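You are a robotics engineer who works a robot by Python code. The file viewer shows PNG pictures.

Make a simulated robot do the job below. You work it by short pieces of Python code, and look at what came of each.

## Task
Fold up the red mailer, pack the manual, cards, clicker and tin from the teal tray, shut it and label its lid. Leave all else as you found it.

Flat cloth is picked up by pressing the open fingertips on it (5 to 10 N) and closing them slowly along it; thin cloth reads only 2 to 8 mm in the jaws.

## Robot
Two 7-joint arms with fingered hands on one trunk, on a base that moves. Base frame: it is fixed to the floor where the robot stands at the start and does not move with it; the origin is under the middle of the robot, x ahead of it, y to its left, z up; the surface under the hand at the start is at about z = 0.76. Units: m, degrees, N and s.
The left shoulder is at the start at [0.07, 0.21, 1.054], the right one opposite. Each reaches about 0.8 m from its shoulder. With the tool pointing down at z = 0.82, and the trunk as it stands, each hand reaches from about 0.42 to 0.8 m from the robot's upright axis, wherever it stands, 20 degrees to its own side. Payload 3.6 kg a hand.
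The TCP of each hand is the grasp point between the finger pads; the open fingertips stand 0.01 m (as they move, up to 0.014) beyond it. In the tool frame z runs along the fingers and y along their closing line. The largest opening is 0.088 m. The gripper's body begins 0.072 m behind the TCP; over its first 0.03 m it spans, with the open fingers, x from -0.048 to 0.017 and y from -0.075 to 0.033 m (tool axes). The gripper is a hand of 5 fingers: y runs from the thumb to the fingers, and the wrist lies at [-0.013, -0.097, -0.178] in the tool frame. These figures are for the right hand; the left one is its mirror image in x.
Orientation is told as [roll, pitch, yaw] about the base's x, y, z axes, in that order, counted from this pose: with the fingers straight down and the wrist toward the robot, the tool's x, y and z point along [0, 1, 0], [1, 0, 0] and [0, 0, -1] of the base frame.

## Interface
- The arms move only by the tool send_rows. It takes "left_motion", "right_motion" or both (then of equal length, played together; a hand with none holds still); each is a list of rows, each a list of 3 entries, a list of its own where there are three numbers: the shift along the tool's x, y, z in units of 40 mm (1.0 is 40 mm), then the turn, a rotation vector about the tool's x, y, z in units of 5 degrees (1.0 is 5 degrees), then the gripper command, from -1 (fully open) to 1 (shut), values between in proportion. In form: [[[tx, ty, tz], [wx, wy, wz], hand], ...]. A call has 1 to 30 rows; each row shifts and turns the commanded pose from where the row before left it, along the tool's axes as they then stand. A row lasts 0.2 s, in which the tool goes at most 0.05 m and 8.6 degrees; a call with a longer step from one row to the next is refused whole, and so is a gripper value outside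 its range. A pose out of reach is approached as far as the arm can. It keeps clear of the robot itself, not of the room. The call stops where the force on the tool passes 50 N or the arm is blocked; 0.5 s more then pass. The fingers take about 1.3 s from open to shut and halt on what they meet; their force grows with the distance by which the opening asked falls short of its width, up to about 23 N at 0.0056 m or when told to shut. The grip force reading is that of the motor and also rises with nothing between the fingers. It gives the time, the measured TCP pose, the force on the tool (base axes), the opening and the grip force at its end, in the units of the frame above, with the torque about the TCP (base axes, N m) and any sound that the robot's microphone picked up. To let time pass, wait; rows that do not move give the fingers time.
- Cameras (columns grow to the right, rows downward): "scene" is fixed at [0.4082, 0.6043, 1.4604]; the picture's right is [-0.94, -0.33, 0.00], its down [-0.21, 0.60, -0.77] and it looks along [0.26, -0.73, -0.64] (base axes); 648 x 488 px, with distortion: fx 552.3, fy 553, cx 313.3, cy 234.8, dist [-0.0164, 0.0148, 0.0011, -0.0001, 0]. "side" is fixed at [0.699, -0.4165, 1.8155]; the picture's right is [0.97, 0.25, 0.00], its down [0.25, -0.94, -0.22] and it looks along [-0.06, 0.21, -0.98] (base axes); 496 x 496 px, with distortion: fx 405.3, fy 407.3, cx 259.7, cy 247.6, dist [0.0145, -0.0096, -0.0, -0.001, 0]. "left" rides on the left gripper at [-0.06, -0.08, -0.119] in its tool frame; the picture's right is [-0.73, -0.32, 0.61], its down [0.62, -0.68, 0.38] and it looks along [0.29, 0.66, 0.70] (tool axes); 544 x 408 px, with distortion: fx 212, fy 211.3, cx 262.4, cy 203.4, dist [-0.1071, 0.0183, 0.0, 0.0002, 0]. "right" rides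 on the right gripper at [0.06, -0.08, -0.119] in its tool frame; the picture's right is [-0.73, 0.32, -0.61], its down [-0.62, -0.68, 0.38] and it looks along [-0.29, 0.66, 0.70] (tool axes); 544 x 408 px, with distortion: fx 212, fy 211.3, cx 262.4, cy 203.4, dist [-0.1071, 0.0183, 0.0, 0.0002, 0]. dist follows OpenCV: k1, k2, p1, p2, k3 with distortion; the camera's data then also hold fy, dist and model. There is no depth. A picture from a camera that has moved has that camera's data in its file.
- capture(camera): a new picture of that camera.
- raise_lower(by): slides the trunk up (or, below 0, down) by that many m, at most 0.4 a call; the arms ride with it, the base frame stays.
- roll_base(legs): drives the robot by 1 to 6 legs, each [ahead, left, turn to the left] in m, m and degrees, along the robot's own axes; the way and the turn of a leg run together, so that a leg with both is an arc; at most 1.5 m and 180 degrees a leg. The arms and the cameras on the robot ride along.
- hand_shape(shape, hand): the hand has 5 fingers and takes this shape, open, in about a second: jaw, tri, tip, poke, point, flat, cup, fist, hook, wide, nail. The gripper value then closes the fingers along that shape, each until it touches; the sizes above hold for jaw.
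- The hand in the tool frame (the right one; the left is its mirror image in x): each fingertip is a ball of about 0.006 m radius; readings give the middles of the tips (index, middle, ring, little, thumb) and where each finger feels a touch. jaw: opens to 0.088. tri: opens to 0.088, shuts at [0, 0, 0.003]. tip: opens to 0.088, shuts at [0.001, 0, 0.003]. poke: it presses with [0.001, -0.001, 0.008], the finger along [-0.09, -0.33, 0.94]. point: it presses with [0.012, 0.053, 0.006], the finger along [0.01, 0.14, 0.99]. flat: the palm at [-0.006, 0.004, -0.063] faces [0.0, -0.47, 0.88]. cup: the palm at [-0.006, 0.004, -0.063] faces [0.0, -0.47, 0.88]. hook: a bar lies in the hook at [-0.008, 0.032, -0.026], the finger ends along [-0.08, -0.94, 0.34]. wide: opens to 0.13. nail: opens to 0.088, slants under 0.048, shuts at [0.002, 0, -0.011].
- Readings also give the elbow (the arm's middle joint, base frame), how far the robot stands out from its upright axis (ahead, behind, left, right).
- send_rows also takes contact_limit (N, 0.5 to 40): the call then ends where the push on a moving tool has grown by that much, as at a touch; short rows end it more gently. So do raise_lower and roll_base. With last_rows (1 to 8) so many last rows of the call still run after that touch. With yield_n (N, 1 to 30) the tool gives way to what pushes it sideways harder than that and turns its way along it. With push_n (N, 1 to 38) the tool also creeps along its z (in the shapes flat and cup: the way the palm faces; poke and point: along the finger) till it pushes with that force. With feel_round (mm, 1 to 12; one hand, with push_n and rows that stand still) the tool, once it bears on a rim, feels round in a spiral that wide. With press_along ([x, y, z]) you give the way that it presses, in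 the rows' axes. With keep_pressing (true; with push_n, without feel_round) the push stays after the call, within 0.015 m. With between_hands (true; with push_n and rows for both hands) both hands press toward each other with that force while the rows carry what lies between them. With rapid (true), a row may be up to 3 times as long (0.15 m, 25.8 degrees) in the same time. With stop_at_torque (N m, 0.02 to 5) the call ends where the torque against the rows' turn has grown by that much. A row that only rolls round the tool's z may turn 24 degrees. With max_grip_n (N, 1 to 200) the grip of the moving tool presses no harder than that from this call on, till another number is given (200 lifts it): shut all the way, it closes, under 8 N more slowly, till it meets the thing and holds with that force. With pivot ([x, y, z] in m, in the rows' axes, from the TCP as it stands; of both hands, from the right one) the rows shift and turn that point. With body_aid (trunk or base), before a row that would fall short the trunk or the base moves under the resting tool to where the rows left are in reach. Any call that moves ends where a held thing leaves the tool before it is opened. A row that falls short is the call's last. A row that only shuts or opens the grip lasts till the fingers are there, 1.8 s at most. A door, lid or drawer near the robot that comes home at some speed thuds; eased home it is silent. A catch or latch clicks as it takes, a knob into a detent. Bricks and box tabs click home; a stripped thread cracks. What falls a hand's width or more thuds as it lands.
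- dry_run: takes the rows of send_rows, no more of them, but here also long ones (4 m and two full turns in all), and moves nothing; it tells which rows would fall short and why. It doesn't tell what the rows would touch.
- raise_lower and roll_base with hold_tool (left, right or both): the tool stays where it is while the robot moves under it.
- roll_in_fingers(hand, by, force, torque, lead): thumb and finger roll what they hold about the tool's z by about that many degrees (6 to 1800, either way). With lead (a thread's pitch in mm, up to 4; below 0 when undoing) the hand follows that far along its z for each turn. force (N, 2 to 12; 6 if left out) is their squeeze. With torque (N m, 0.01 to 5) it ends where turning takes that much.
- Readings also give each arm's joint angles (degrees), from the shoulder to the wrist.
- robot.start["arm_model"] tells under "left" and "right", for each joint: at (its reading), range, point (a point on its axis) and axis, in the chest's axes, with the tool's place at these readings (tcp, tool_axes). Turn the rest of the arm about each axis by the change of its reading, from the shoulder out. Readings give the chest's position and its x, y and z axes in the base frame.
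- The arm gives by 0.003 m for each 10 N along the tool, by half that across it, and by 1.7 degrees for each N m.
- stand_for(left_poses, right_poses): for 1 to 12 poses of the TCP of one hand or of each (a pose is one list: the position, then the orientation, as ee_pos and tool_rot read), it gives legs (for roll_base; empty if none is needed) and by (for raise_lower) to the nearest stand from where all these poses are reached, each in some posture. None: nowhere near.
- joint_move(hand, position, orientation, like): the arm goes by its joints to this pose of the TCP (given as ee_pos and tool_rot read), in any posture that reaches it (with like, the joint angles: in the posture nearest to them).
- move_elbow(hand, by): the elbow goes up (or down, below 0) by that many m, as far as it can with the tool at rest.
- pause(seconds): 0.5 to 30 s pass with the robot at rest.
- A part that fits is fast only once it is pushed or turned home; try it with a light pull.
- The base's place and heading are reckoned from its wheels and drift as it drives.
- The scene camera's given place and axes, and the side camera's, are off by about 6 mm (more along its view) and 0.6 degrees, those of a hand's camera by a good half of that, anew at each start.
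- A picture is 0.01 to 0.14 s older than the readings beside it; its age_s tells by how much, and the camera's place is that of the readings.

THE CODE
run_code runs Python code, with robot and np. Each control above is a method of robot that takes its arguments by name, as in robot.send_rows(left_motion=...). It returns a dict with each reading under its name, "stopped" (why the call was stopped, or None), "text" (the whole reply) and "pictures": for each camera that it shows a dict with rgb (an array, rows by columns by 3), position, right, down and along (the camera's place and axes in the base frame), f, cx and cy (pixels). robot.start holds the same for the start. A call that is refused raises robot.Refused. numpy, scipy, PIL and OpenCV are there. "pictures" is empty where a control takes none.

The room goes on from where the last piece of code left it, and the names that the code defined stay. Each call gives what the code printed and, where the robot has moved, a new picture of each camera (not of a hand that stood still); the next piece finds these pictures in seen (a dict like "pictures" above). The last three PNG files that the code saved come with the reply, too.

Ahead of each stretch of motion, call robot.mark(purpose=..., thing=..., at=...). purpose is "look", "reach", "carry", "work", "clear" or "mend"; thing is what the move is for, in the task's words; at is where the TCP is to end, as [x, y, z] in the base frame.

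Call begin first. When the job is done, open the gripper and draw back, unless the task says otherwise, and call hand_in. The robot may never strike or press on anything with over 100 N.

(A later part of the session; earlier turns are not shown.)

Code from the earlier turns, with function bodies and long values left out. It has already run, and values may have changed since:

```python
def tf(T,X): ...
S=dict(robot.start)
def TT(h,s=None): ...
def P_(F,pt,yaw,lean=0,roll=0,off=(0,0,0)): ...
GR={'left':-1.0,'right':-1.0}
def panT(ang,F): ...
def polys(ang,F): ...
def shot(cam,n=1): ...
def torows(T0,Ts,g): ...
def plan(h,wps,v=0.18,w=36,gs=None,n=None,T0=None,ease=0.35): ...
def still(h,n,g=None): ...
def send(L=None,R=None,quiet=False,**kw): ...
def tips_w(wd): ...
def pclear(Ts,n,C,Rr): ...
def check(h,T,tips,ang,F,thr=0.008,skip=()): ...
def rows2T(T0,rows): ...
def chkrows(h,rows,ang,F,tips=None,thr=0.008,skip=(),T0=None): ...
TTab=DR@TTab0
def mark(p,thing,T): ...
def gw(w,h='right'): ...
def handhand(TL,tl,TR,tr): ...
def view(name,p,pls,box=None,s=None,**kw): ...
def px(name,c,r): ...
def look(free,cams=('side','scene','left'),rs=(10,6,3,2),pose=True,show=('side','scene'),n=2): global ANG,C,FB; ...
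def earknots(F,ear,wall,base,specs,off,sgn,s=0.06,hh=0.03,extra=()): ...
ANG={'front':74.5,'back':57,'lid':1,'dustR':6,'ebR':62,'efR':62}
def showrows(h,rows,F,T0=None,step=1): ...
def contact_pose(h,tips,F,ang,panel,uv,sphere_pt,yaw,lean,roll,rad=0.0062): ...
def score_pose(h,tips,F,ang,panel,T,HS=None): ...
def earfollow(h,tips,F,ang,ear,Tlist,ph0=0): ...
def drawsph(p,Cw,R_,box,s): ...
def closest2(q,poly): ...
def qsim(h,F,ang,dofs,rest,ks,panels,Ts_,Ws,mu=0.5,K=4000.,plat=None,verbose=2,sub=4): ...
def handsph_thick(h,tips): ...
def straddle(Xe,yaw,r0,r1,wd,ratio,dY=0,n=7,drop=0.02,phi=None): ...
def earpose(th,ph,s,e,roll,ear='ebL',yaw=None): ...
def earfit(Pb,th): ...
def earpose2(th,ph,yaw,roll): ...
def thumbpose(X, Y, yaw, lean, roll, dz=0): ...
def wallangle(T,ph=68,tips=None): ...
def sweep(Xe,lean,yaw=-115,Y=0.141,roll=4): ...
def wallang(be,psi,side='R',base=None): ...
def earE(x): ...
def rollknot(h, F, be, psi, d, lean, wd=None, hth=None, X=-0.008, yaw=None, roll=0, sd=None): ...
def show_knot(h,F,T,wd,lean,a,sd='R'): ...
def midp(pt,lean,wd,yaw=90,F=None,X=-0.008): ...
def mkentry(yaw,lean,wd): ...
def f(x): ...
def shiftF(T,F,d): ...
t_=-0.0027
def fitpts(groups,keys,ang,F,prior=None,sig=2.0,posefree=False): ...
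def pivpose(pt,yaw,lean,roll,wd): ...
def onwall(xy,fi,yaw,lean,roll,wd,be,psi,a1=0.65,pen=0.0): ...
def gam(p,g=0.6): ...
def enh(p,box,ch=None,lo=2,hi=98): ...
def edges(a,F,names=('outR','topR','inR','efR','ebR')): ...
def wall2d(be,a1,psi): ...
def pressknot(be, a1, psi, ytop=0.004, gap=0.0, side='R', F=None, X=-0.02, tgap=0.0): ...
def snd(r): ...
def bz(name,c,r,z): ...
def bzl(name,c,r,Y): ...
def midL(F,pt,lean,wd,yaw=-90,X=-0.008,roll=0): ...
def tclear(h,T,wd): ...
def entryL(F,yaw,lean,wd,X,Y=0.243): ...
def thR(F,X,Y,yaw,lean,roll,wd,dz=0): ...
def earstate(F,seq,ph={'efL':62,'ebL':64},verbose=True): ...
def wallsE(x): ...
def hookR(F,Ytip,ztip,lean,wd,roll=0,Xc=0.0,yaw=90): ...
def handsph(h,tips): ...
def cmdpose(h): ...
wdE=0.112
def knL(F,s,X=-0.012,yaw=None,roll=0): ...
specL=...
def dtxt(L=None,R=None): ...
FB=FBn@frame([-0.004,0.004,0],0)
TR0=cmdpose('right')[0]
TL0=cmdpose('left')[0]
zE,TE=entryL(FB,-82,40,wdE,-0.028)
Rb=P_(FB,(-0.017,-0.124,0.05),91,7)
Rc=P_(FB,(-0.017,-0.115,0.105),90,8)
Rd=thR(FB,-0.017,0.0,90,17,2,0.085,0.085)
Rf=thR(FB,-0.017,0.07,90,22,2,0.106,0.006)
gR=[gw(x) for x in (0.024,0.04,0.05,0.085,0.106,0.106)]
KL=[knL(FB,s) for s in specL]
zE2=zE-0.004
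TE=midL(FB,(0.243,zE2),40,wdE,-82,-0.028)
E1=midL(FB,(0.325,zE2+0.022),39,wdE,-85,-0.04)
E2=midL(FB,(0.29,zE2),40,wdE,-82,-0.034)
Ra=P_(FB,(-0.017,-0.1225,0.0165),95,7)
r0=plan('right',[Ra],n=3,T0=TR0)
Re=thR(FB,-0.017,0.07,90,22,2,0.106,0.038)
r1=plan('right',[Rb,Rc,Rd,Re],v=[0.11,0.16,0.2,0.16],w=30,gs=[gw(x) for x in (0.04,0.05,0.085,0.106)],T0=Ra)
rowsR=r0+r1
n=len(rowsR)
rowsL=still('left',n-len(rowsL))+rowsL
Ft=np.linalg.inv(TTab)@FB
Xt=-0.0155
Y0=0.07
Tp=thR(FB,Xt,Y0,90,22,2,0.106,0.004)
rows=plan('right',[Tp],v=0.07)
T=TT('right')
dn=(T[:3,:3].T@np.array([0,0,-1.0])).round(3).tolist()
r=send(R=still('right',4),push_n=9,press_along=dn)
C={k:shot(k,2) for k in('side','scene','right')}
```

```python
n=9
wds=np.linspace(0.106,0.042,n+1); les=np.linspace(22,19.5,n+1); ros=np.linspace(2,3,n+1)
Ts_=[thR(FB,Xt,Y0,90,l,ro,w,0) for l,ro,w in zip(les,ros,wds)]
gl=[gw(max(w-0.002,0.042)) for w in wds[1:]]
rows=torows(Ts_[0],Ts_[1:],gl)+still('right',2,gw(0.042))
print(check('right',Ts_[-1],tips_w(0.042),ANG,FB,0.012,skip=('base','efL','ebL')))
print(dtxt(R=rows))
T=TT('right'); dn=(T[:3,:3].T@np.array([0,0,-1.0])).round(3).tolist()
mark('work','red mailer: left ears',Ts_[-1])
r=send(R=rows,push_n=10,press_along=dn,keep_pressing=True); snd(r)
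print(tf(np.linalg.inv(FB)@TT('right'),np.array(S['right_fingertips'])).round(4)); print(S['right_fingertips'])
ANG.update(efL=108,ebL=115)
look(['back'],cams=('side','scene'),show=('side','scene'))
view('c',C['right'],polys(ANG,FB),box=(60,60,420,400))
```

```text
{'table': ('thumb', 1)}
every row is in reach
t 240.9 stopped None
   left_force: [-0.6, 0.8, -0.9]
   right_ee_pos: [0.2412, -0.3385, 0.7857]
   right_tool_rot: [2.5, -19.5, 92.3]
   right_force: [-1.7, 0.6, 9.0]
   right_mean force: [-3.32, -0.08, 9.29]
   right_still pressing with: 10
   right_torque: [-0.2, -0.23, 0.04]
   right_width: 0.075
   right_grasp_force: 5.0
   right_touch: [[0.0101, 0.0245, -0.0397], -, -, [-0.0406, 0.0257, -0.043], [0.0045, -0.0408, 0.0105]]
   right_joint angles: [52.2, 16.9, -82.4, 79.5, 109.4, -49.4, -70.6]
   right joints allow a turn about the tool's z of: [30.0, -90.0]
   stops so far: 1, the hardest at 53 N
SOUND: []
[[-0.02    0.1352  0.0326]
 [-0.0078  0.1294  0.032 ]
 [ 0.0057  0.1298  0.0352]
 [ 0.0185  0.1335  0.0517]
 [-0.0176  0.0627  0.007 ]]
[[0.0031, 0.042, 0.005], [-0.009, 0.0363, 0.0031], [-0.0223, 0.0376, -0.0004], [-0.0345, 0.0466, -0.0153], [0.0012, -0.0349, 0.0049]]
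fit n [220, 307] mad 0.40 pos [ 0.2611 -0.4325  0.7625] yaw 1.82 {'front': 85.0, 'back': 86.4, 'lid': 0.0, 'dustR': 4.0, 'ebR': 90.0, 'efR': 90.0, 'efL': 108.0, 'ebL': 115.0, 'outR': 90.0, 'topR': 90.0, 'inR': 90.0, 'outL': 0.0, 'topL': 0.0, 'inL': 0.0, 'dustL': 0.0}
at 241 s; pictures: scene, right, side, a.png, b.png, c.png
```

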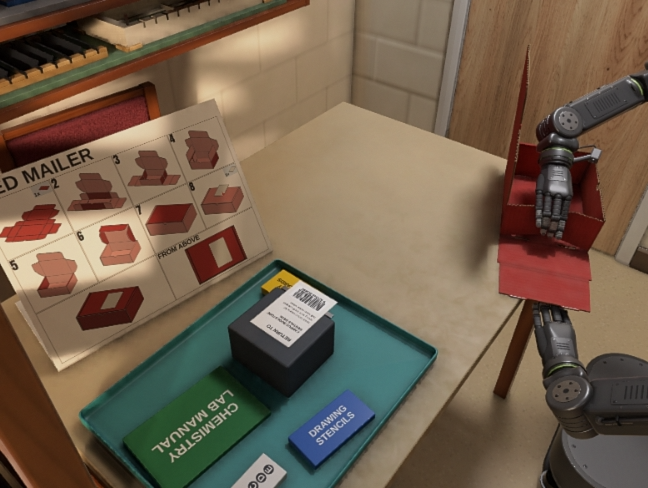

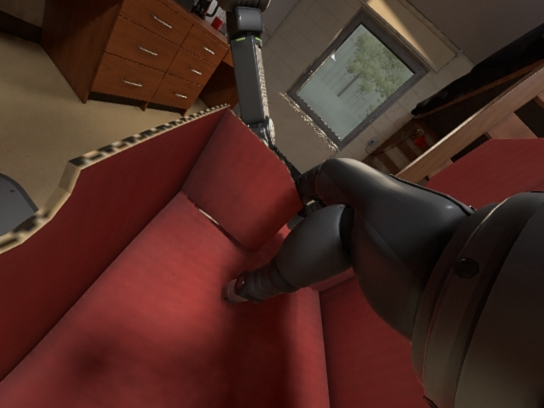

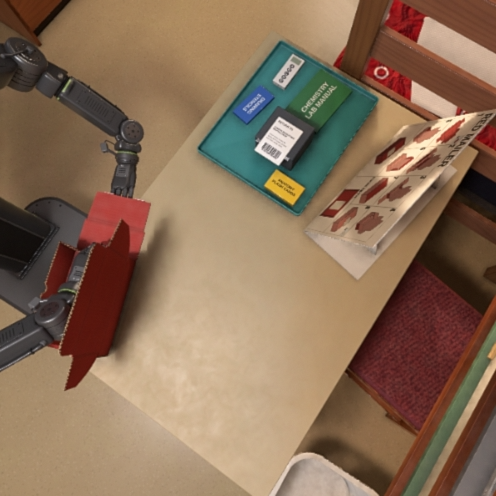

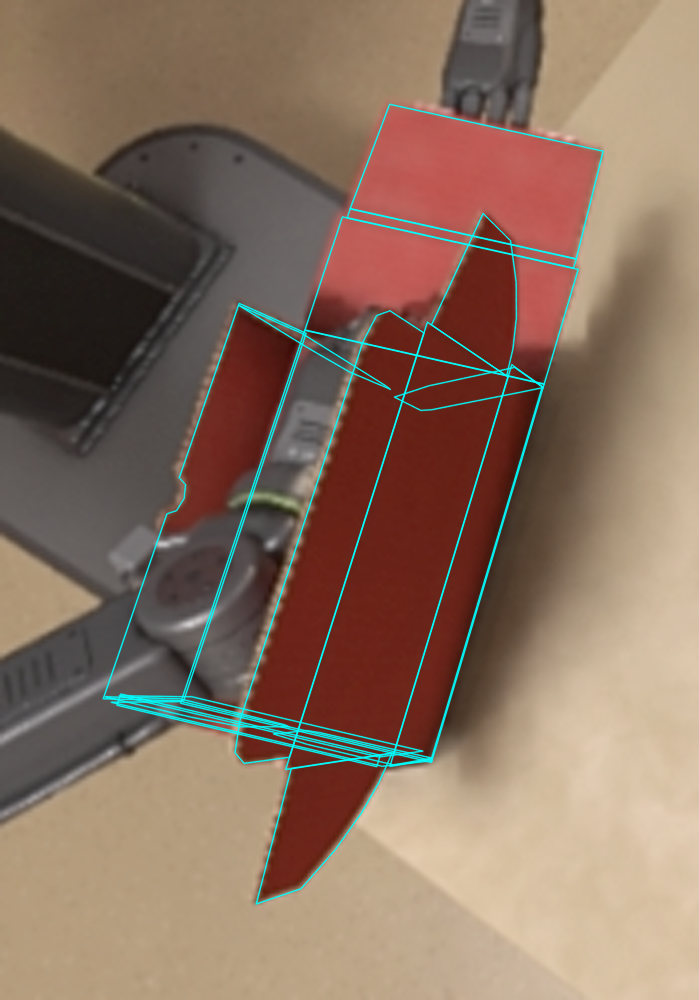

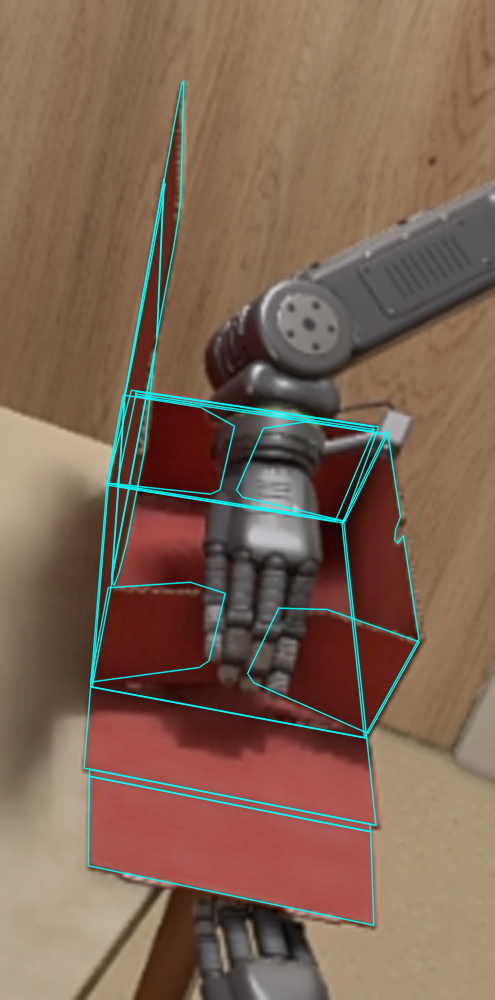

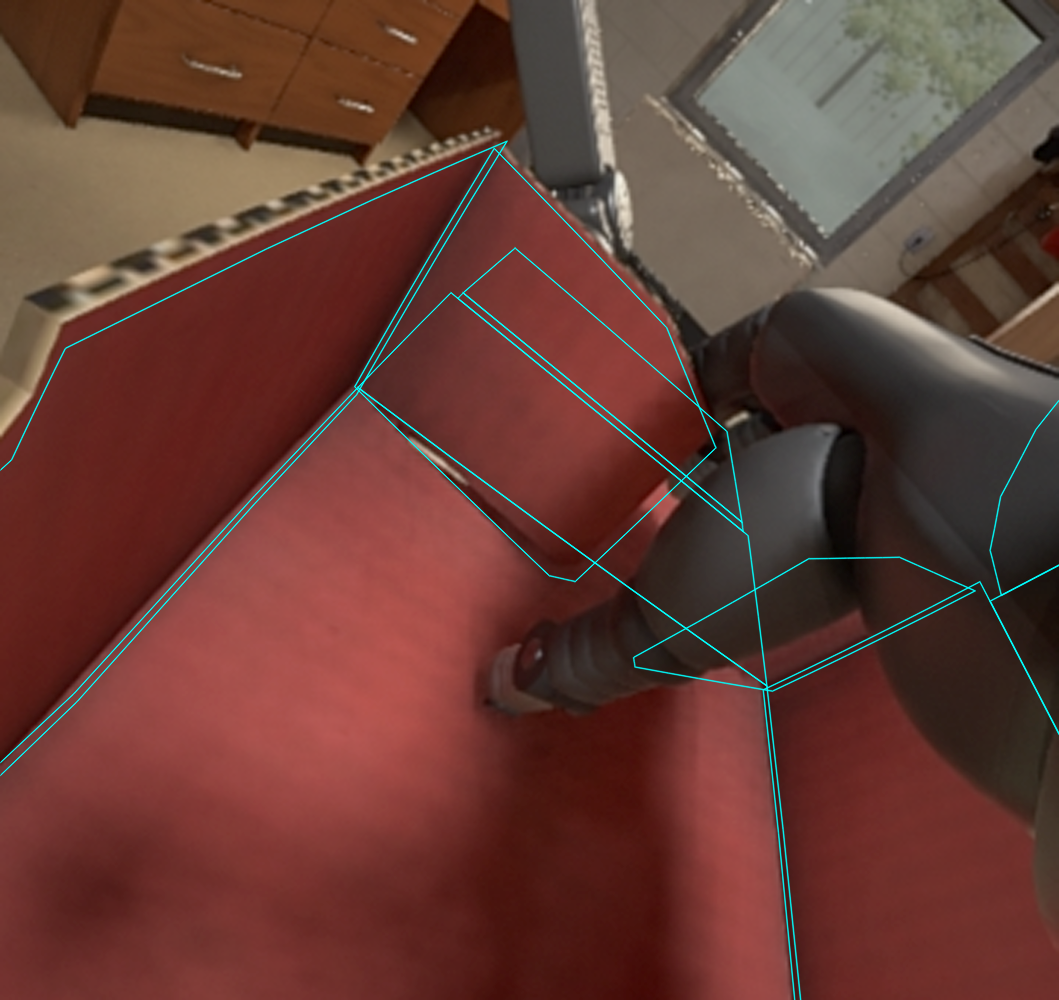

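```python
def bemax(h='right',F=None):
    F=FB if F is None else F
    C_,R_,N_=handsph(h,np.array(S[h+'_fingertips'])); Cw=tf(TT(h),C_)
    for be in range(0,92):
        b=dict(ANG); b['outL']=be; d=pclear(panT(b,F),'outL',Cw,R_)
        if d.min()<0.0005: return be,str(N_[d.argmin()])
print(bemax())
T=TT('right'); dn=(T[:3,:3].T@np.array([0,0,-1.0])).round(3).tolist()
Tn=shiftF(T,FB,(0.001,-0.015,0))
rows=plan('right',[Tn],n=4)
mark('work','red mailer: left ears',Tn)
r=send(R=rows+still('right',1),push_n=10,press_along=dn,keep_pressing=True); snd(r)
look(['back'],cams=('side','scene'),show=('scene',))
print(tf(np.linalg.inv(FB)@TT('right'),np.array(S['right_fingertips'])).round(4)); print(bemax())
view('c',C['right'],polys(ANG,FB),box=(60,60,420,400))
```

```text
(56, 'index')
t 242.6 stopped None
   left_force: [-0.9, -0.1, -0.2]
   right_ee_pos: [0.2431, -0.3526, 0.7834]
   right_tool_rot: [3.0, -19.4, 92.0]
   right_force: [-0.4, 0.0, 6.5]
   right_still pressing with: 10
   right_torque: [-0.13, -0.05, 0.02]
   right_width: 0.061
   right_grasp_force: 5.2
   right_touch: [[0.0112, 0.0281, -0.0394], -, -, [-0.042, 0.0254, -0.0454], [0.0049, -0.0326, 0.0115]]
   right_joint angles: [51.8, 18.4, -81.4, 79.1, 110.3, -51.0, -72.2]
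   right joints allow a turn about the tool's z of: [30.0, -100.0]
   stops so far: 1, the hardest at 53 N
SOUND: []
fit n [205, 303] mad 0.38 pos [ 0.261  -0.4316  0.7625] yaw 1.79 {'front': 85.0, 'back': 86.3, 'lid': 0.0, 'dustR': 4.0, 'ebR': 90.0, 'efR': 90.0, 'efL': 108.0, 'ebL': 115.0, 'outR': 90.0, 'topR': 90.0, 'inR': 90.0, 'outL': 0.0, 'topL': 0.0, 'inL': 0.0, 'dustL': 0.0}
[[-0.0202  0.1164  0.031 ]
 [-0.0066  0.1105  0.0284]
 [ 0.0074  0.1104  0.0307]
 [ 0.0205  0.1203  0.0497]
 [-0.0166  0.0538  0.0077]]
(84, 'little')
at 243 s; pictures: scene, right, side, a.png, c.png
```

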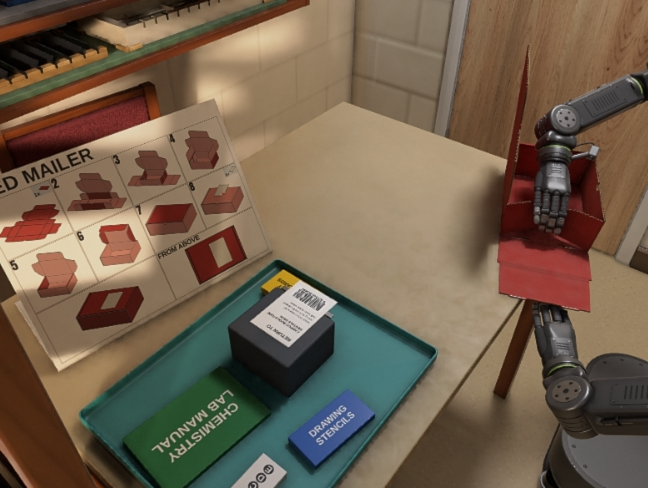

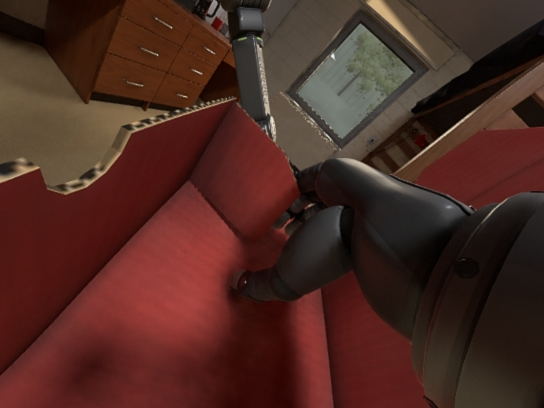

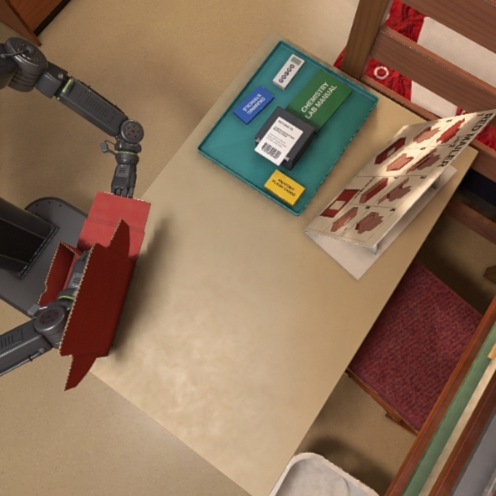

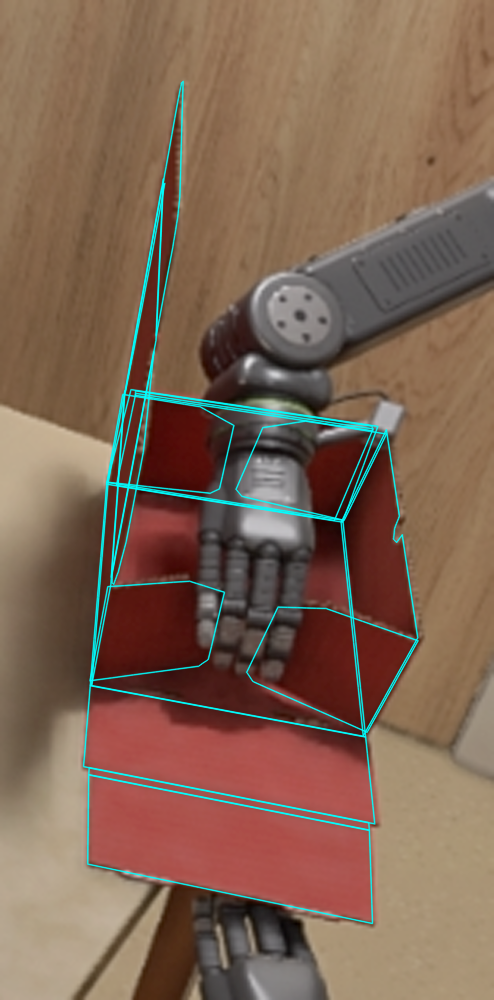

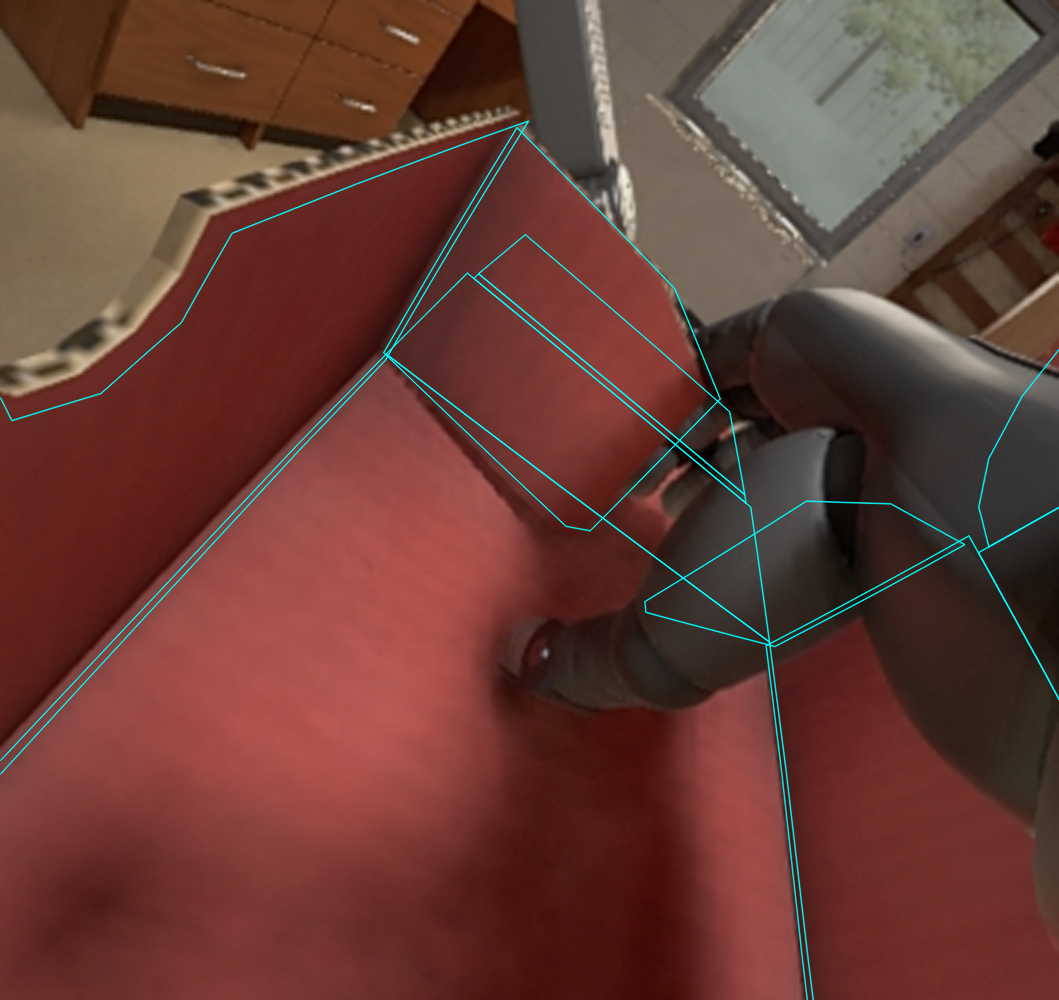

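```python
ANG.update(efL=115,ebL=118,back=86)
k1=knL(FB,(60,32,0.043,52,0.084,None),X=-0.014); k2=knL(FB,(81,40,0.045,54,0.078,None),X=-0.012)
lift=[midL(FB,(0.241,zE2+0.03),41,wdE,-83,-0.027),midL(FB,(0.237,zE2+0.064),43,0.104,-86,-0.023),midL(FB,(0.222,0.06),47,0.096,-89,-0.018),k1[0],k2[0]]
lw=[wdE,0.104,0.096,k1[1],k2[1]]
rowsL=plan('left',lift,v=0.085,w=25,gs=[gw(x,'left') for x in lw]); print(len(rowsL))
for i,(T,rw) in enumerate(zip(rows2T(TT('left'),rowsL),rowsL)):
    wd=(1-rw[2])/2*0.13
    print(i,tf(np.linalg.inv(FB)@T,tips_w(wd)[1]*[-1,1,1]).round(3),'tab %.3f'%tclear('left',T,wd)[0],handhand(T,tips_w(wd),TT('right'),np.array(S['right_fingertips'])))
print(dtxt(L=rowsL))
```

```text
17
0 [-0.02   0.244 -0.041] tab 0.018 (134, 'middle', 'index')
1 [-0.019  0.243 -0.026] tab 0.017 (126, 'middle', 'index')
2 [-0.018  0.242 -0.01 ] tab 0.015 (119, 'middle', 'index')
3 [-0.016  0.24   0.005] tab 0.020 (114, 'middle', 'index')
4 [-0.014  0.237  0.02 ] tab 0.025 (109, 'middle', 'index')
5 [-0.012  0.233  0.035] tab 0.036 (105, 'middle', 'index')
6 [-0.01   0.227  0.05 ] tab 0.049 (98, 'ring', 'little')
7 [-0.009  0.22   0.063] tab 0.053 (91, 'middle', 'middleP')
8 [-0.008  0.212  0.077] tab 0.047 (83, 'middle', 'middleP')
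9 [-0.007  0.202  0.09 ] tab 0.044 (76, 'middle', 'middleP')
10 [-0.006  0.19   0.103] tab 0.044 (70, 'middle', 'middleP')
11 [-0.005  0.179  0.113] tab 0.047 (65, 'middle', 'middleP')
12 [-0.005  0.166  0.118] tab 0.048 (59, 'middle', 'middleP')
13 [-0.004  0.152  0.122] tab 0.049 (54, 'middle', 'middleP')
14 [-0.004  0.136  0.125] tab 0.050 (45, 'middle', 'palm')
15 [-0.003  0.122  0.126] tab 0.051 (33, 'middle', 'palm')
16 [-0.003  0.117  0.126] tab 0.051 (29, 'middle', 'palm')
every row is in reach
at 243 s; pictures: scene, side
```

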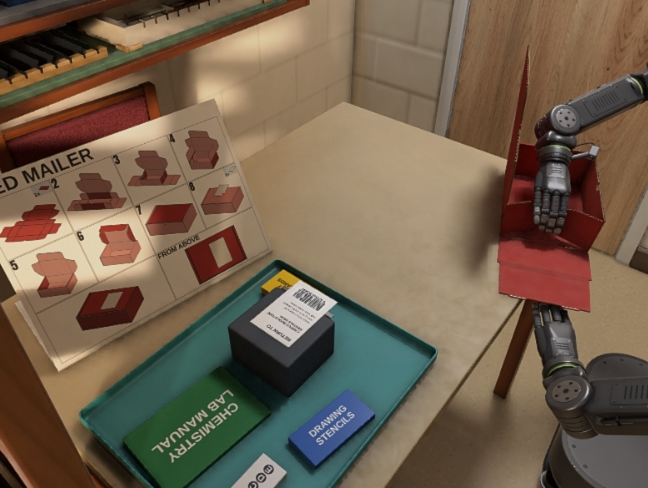

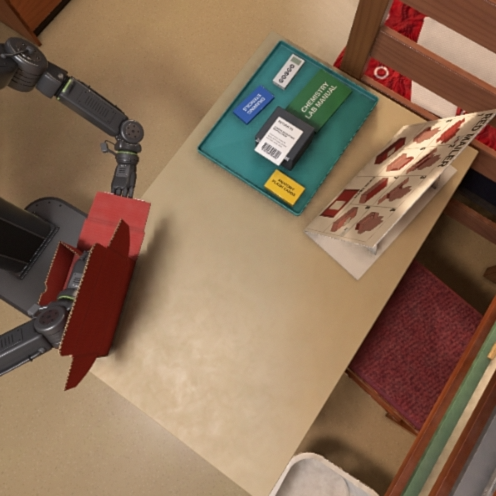

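```python
mark('work','red mailer: left side wall',k2[0])
r=send(L=rowsL); snd(r)
print(S['right_force'],tf(np.linalg.inv(FB)@TT('right'),np.array(S['right_fingertips'])).round(4))
ANG.update(outL=81,topL=20,inL=20)
C={k:shot(k,3) for k in('side','scene','left','right')}
pl_=polys(ANG,FB); sub=[pl_[k] for k in('outL','inL','front','base')]
view('a',C['left'],sub,box=(200,40,520,380)); view('b',C['scene'],sub); view('c',C['right'],sub,box=(60,0,420,340))
```

```text
t 243.6 stopped stopped in row 2 (right hand): the held thing left the tool; the commanded pose is now the measured one
   left_ee_pos: [0.2158, -0.1453, 0.6746]
   left_tool_rot: [-0.1, -40.2, -79.9]
   left_force: [0.4, -0.5, -0.3]
   left_torque: [-0.01, -0.02, 0.01]
   left_width: 0.1127
   left_grasp_force: 0.1
   left_joint angles: [-17.4, 43.3, -11.9, 71.6, 140.6, -65.8, -126.9]
   right_force: [-1.9, 2.7, 5.5]
   left joints allow a turn about the tool's z of: [80.0, -120.0]
   stops so far: 1, the hardest at 53 N
   stopped in row 2 (right hand): the held thing left the tool; the commanded pose is now the measured one
SOUND: []
[-1.9, 2.7, 5.5] [[-0.0191  0.1054  0.0243]
 [-0.0055  0.1064  0.0248]
 [ 0.0087  0.1055  0.0266]
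 [ 0.0208  0.0996  0.0348]
 [-0.0158  0.0582  0.0089]]
at 244 s; pictures: scene, right, side, a.png, b.png, c.png
```

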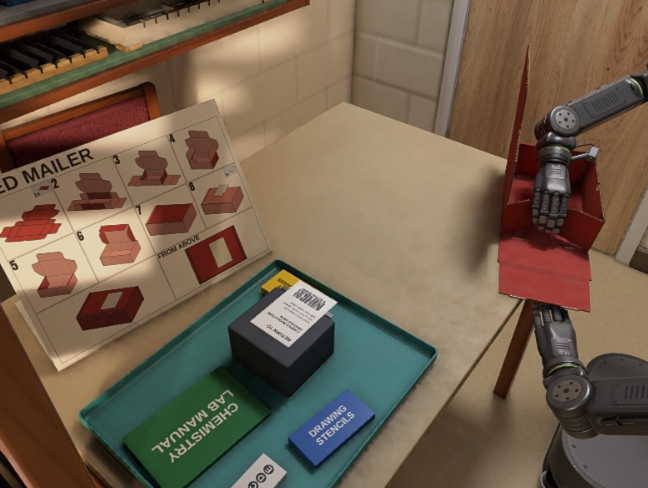

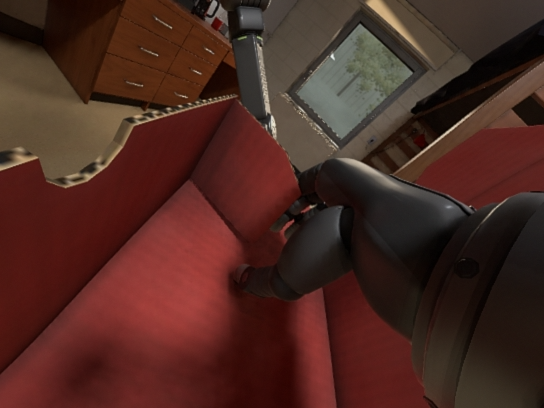

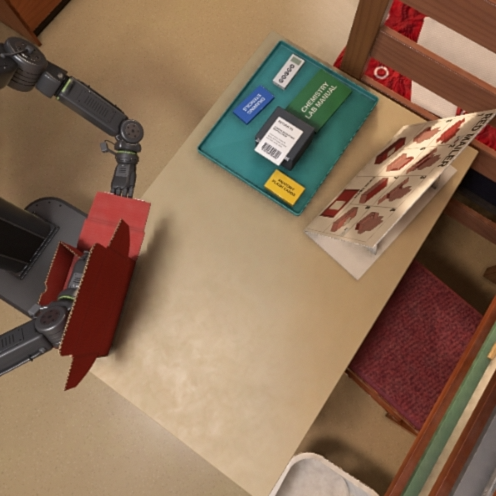

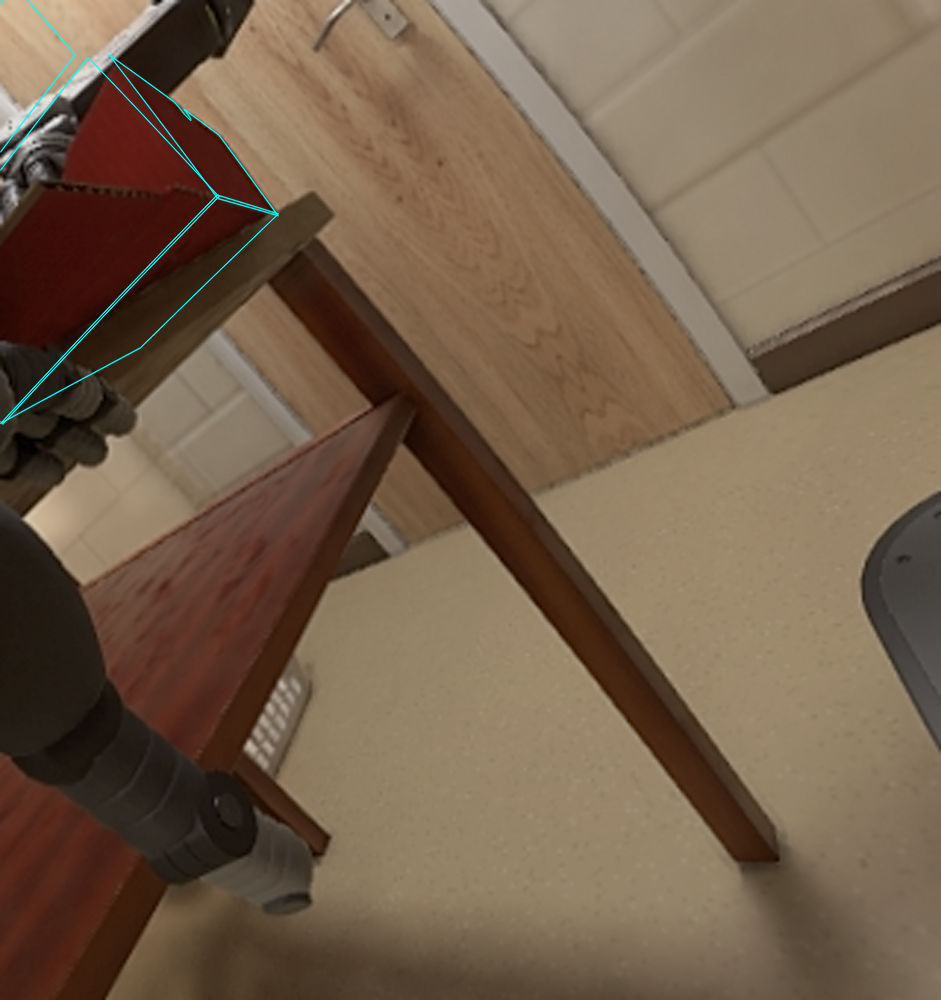

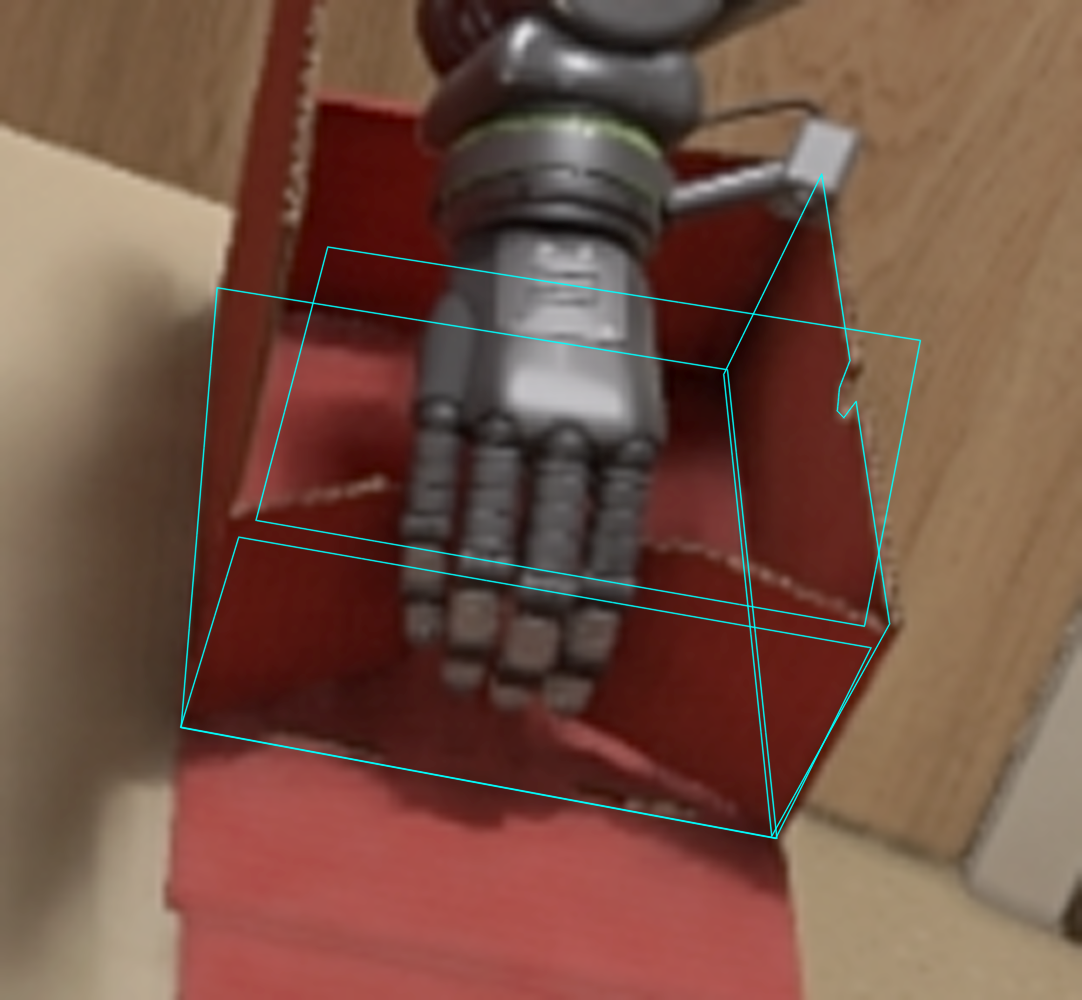

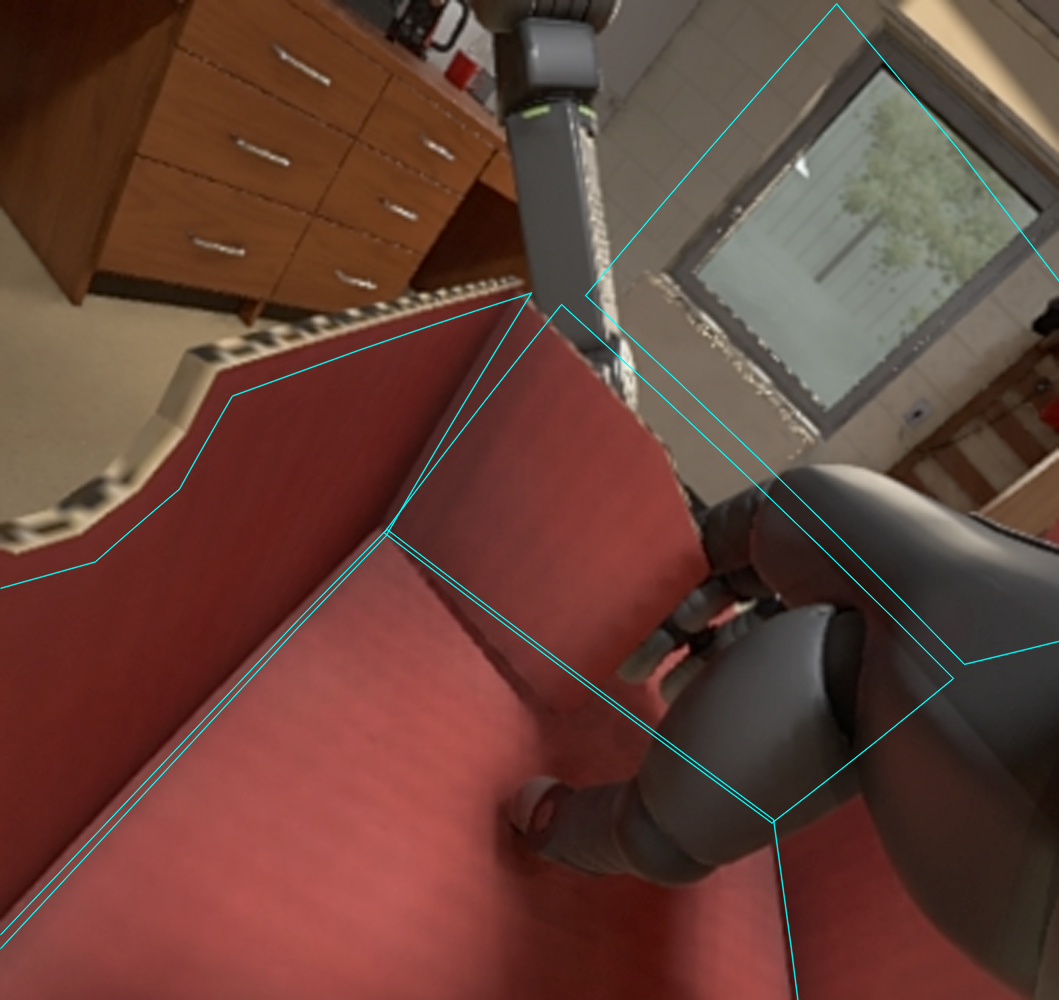

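```python
print([l for l in r['text'].split('\n') if l.startswith('right') and any(w in l for w in('press','touch','force','width'))])
T=TT('right'); dn=(T[:3,:3].T@np.array([0,0,-1.0])).round(3).tolist()
mark('work','red mailer: floor',T)
r=send(R=still('right',3),push_n=11,press_along=dn,keep_pressing=True)
if not r['stopped']:
    GR['left']=gw(wdE,'left')
    rowsL=plan('left',lift,v=0.085,w=25,gs=[gw(x,'left') for x in lw])
    mark('work','red mailer: left side wall',k2[0])
    r=send(L=rowsL); snd(r)
print(S['right_force'],tf(np.linalg.inv(FB)@TT('right'),np.array(S['right_fingertips'])).round(4))
C={k:shot(k,3) for k in('side','scene','left','right')}
view('a',C['left'],sub,box=(200,40,520,380)); view('b',C['scene'],sub); view('c',C['right'],sub,box=(60,0,420,340))
```

```text
['right_force: [-1.9, 2.7, 5.5]', 'right_still pressing with: 10', 'right_width: 0.0396', 'right_grasp_force: 0.0', 'right_touch: [[0.0106, 0.0257, -0.0417], -, -, [-0.0441, 0.0198, -0.0494], [0.0038, -0.0263, 0.0103]]']
t 245.0 stopped None
   left_force: [0.3, -0.3, 0.3]
   right_ee_pos: [0.2441, -0.3518, 0.7807]
   right_tool_rot: [3.0, -19.4, 92.0]
   right_force: [-0.8, 2.0, 14.2]
   right_mean force: [-0.85, 2.29, 11.02]
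   right_still pressing with: 11
   right_torque: [-0.29, 0.05, -0.03]
   right_width: 0.0407
   right_grasp_force: 0.1
   right_touch: [[0.0108, 0.0252, -0.0421], -, -, [-0.0435, 0.0211, -0.0485], [0.004, -0.028, 0.0107]]
   right_joint angles: [51.5, 18.0, -81.3, 78.4, 110.3, -51.1, -72.6]
   right joints allow a turn about the tool's z of: [30.0, -90.0]
   stops so far: 1, the hardest at 53 N
t 249.1 stopped None
   left_ee_pos: [0.2453, -0.2881, 0.8533]
   left_tool_rot: [0.0, -54.0, -88.3]
   left_force: [-1.1, 1.4, -0.2]
   left_torque: [-0.08, -0.02, -0.02]
   left_width: 0.0771
   left_grasp_force: 0.0
   left_touch: [[-0.0077, 0.0488, 0.0074], [0.0055, 0.0458, 0.0098], -, -, -]
   left_joint angles: [-11.3, 44.2, -11.3, 103.7, 137.2, -54.8, -101.5]
   right_force: [0.1, -5.9, 11.7]
   left joints allow a turn about the tool's z of: [120.0, -90.0]
   stops so far: 1, the hardest at 53 N
SOUND: []
[0.1, -5.9, 11.7] [[-0.0219  0.1035  0.025 ]
 [-0.0065  0.1027  0.0243]
 [ 0.008   0.1026  0.0264]
 [ 0.0209  0.1012  0.0368]
 [-0.0157  0.0523  0.0067]]
at 249 s; pictures: scene, left, side, a.png, b.png, c.png
```

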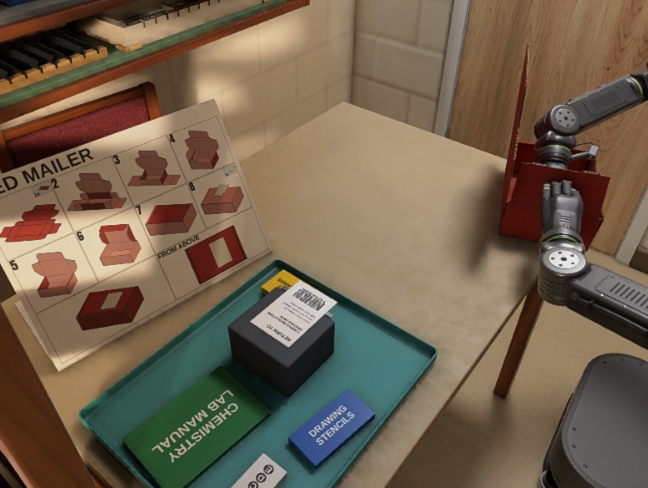

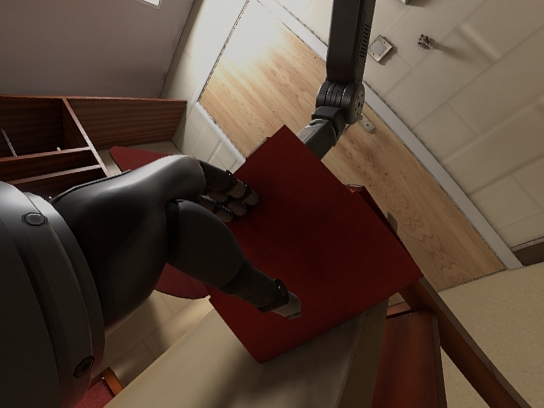

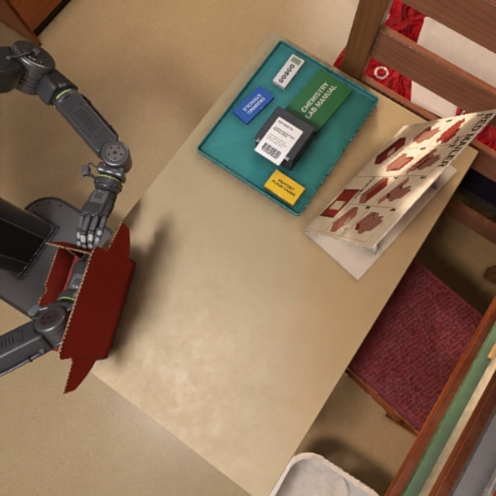

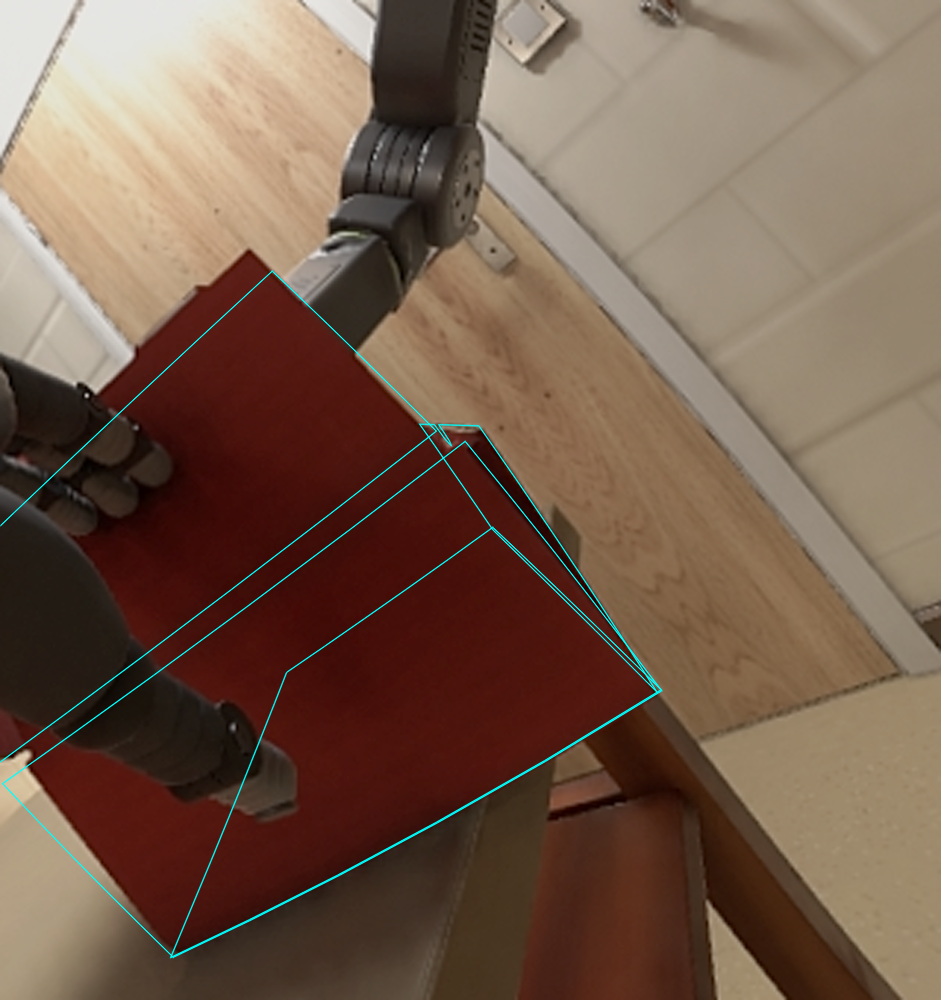

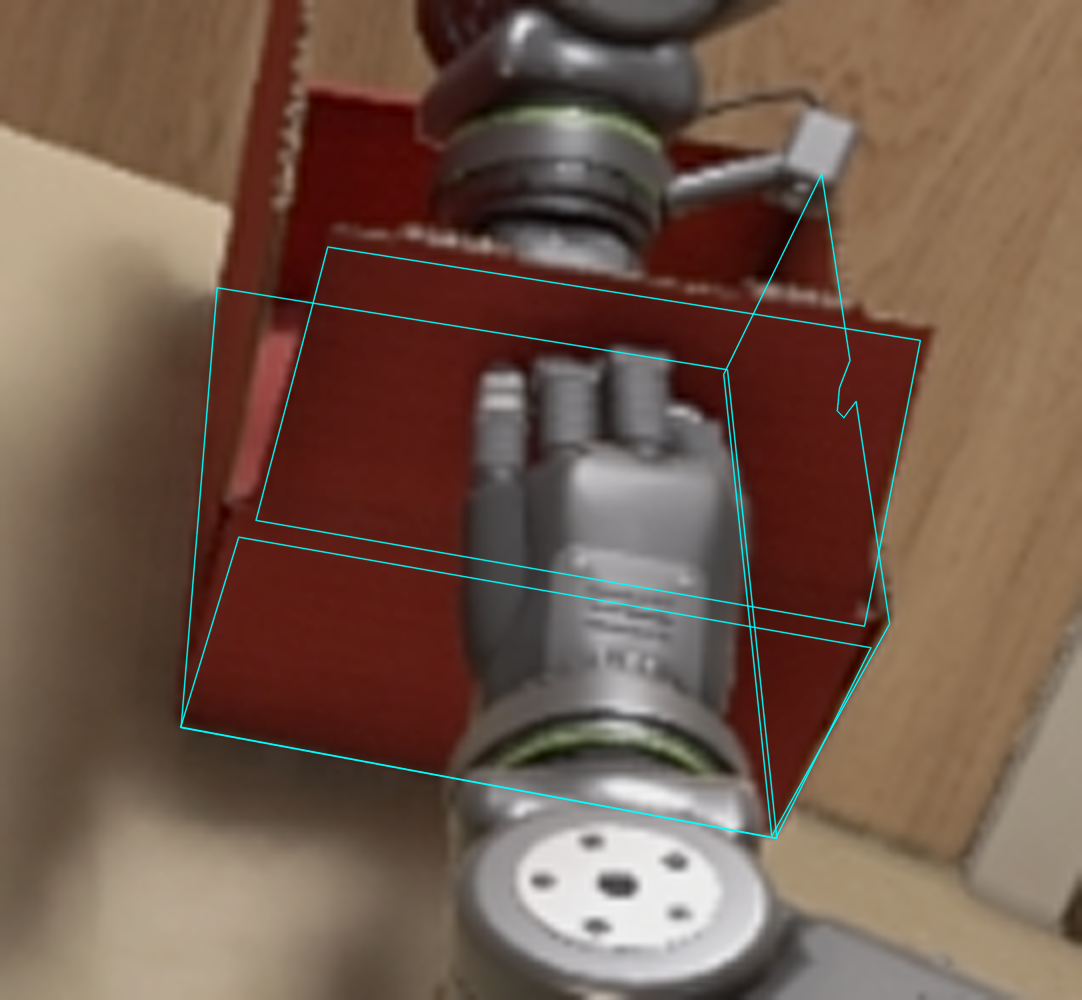

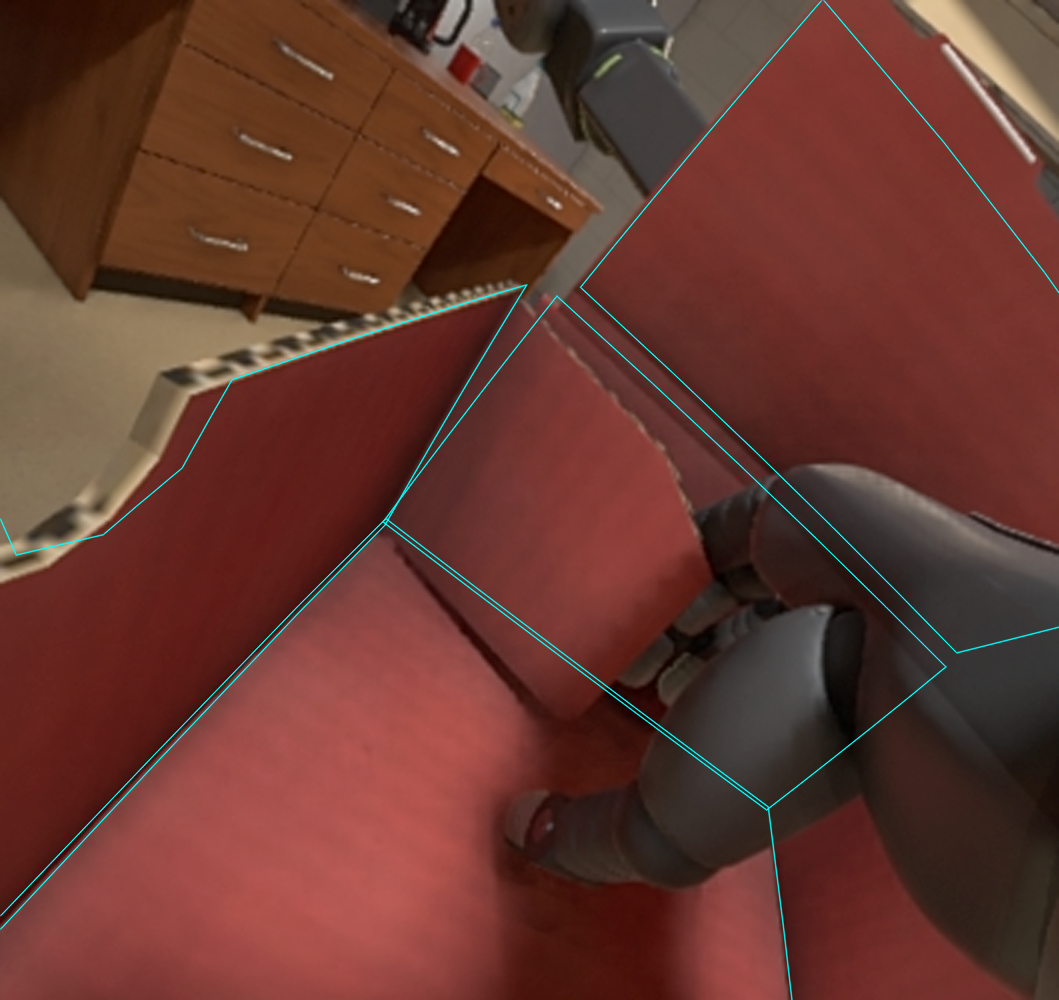

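```python
gL=[('inL',(-0.0752,0.2843,t_),px('a',248,248)),('outL',(-0.0818,0.1222,t_),px('a',661,690)),('outL',(0.0818,0.1222,t_),px('a',172,957)),('outL',(-0.0818,0.2015,t_),px('a',455,430))]
gS=[('inL',(-0.0752,0.2843,t_),px('b',935,328)),('inL',(0.0752,0.2843,t_),px('b',335,230)),('outL',(0.0818,0.1222,t_),px('b',181,724))]
a,so=fitpts([gL,gS],['outL','topL','inL'],ANG,FB,prior={'topL':(15,4),'inL':(15,4)},sig=2.5)
ANG.update(a)
print(tf(np.linalg.inv(FB)@TT('left'),np.array(S['left_fingertips'])).round(4))
print(cmdpose('right')[1].round(4),cmdpose('left')[1].round(4))
```

```text
{'outL': 86.0, 'topL': 13.2, 'inL': 13.3} offs [-0.  -1.2  1.6 -0.3 -0.7  1. ] rms 0.53
[[-0.0158  0.1148  0.1257]
 [-0.0025  0.1155  0.1248]
 [ 0.0118  0.1168  0.1277]
 [ 0.0249  0.1289  0.1362]
 [-0.0114  0.1685  0.0517]]
[ 0.0005  0.0017 -0.0043] [ 0.0004  0.0005 -0.0003]
at 249 s; pictures: scene, side
```

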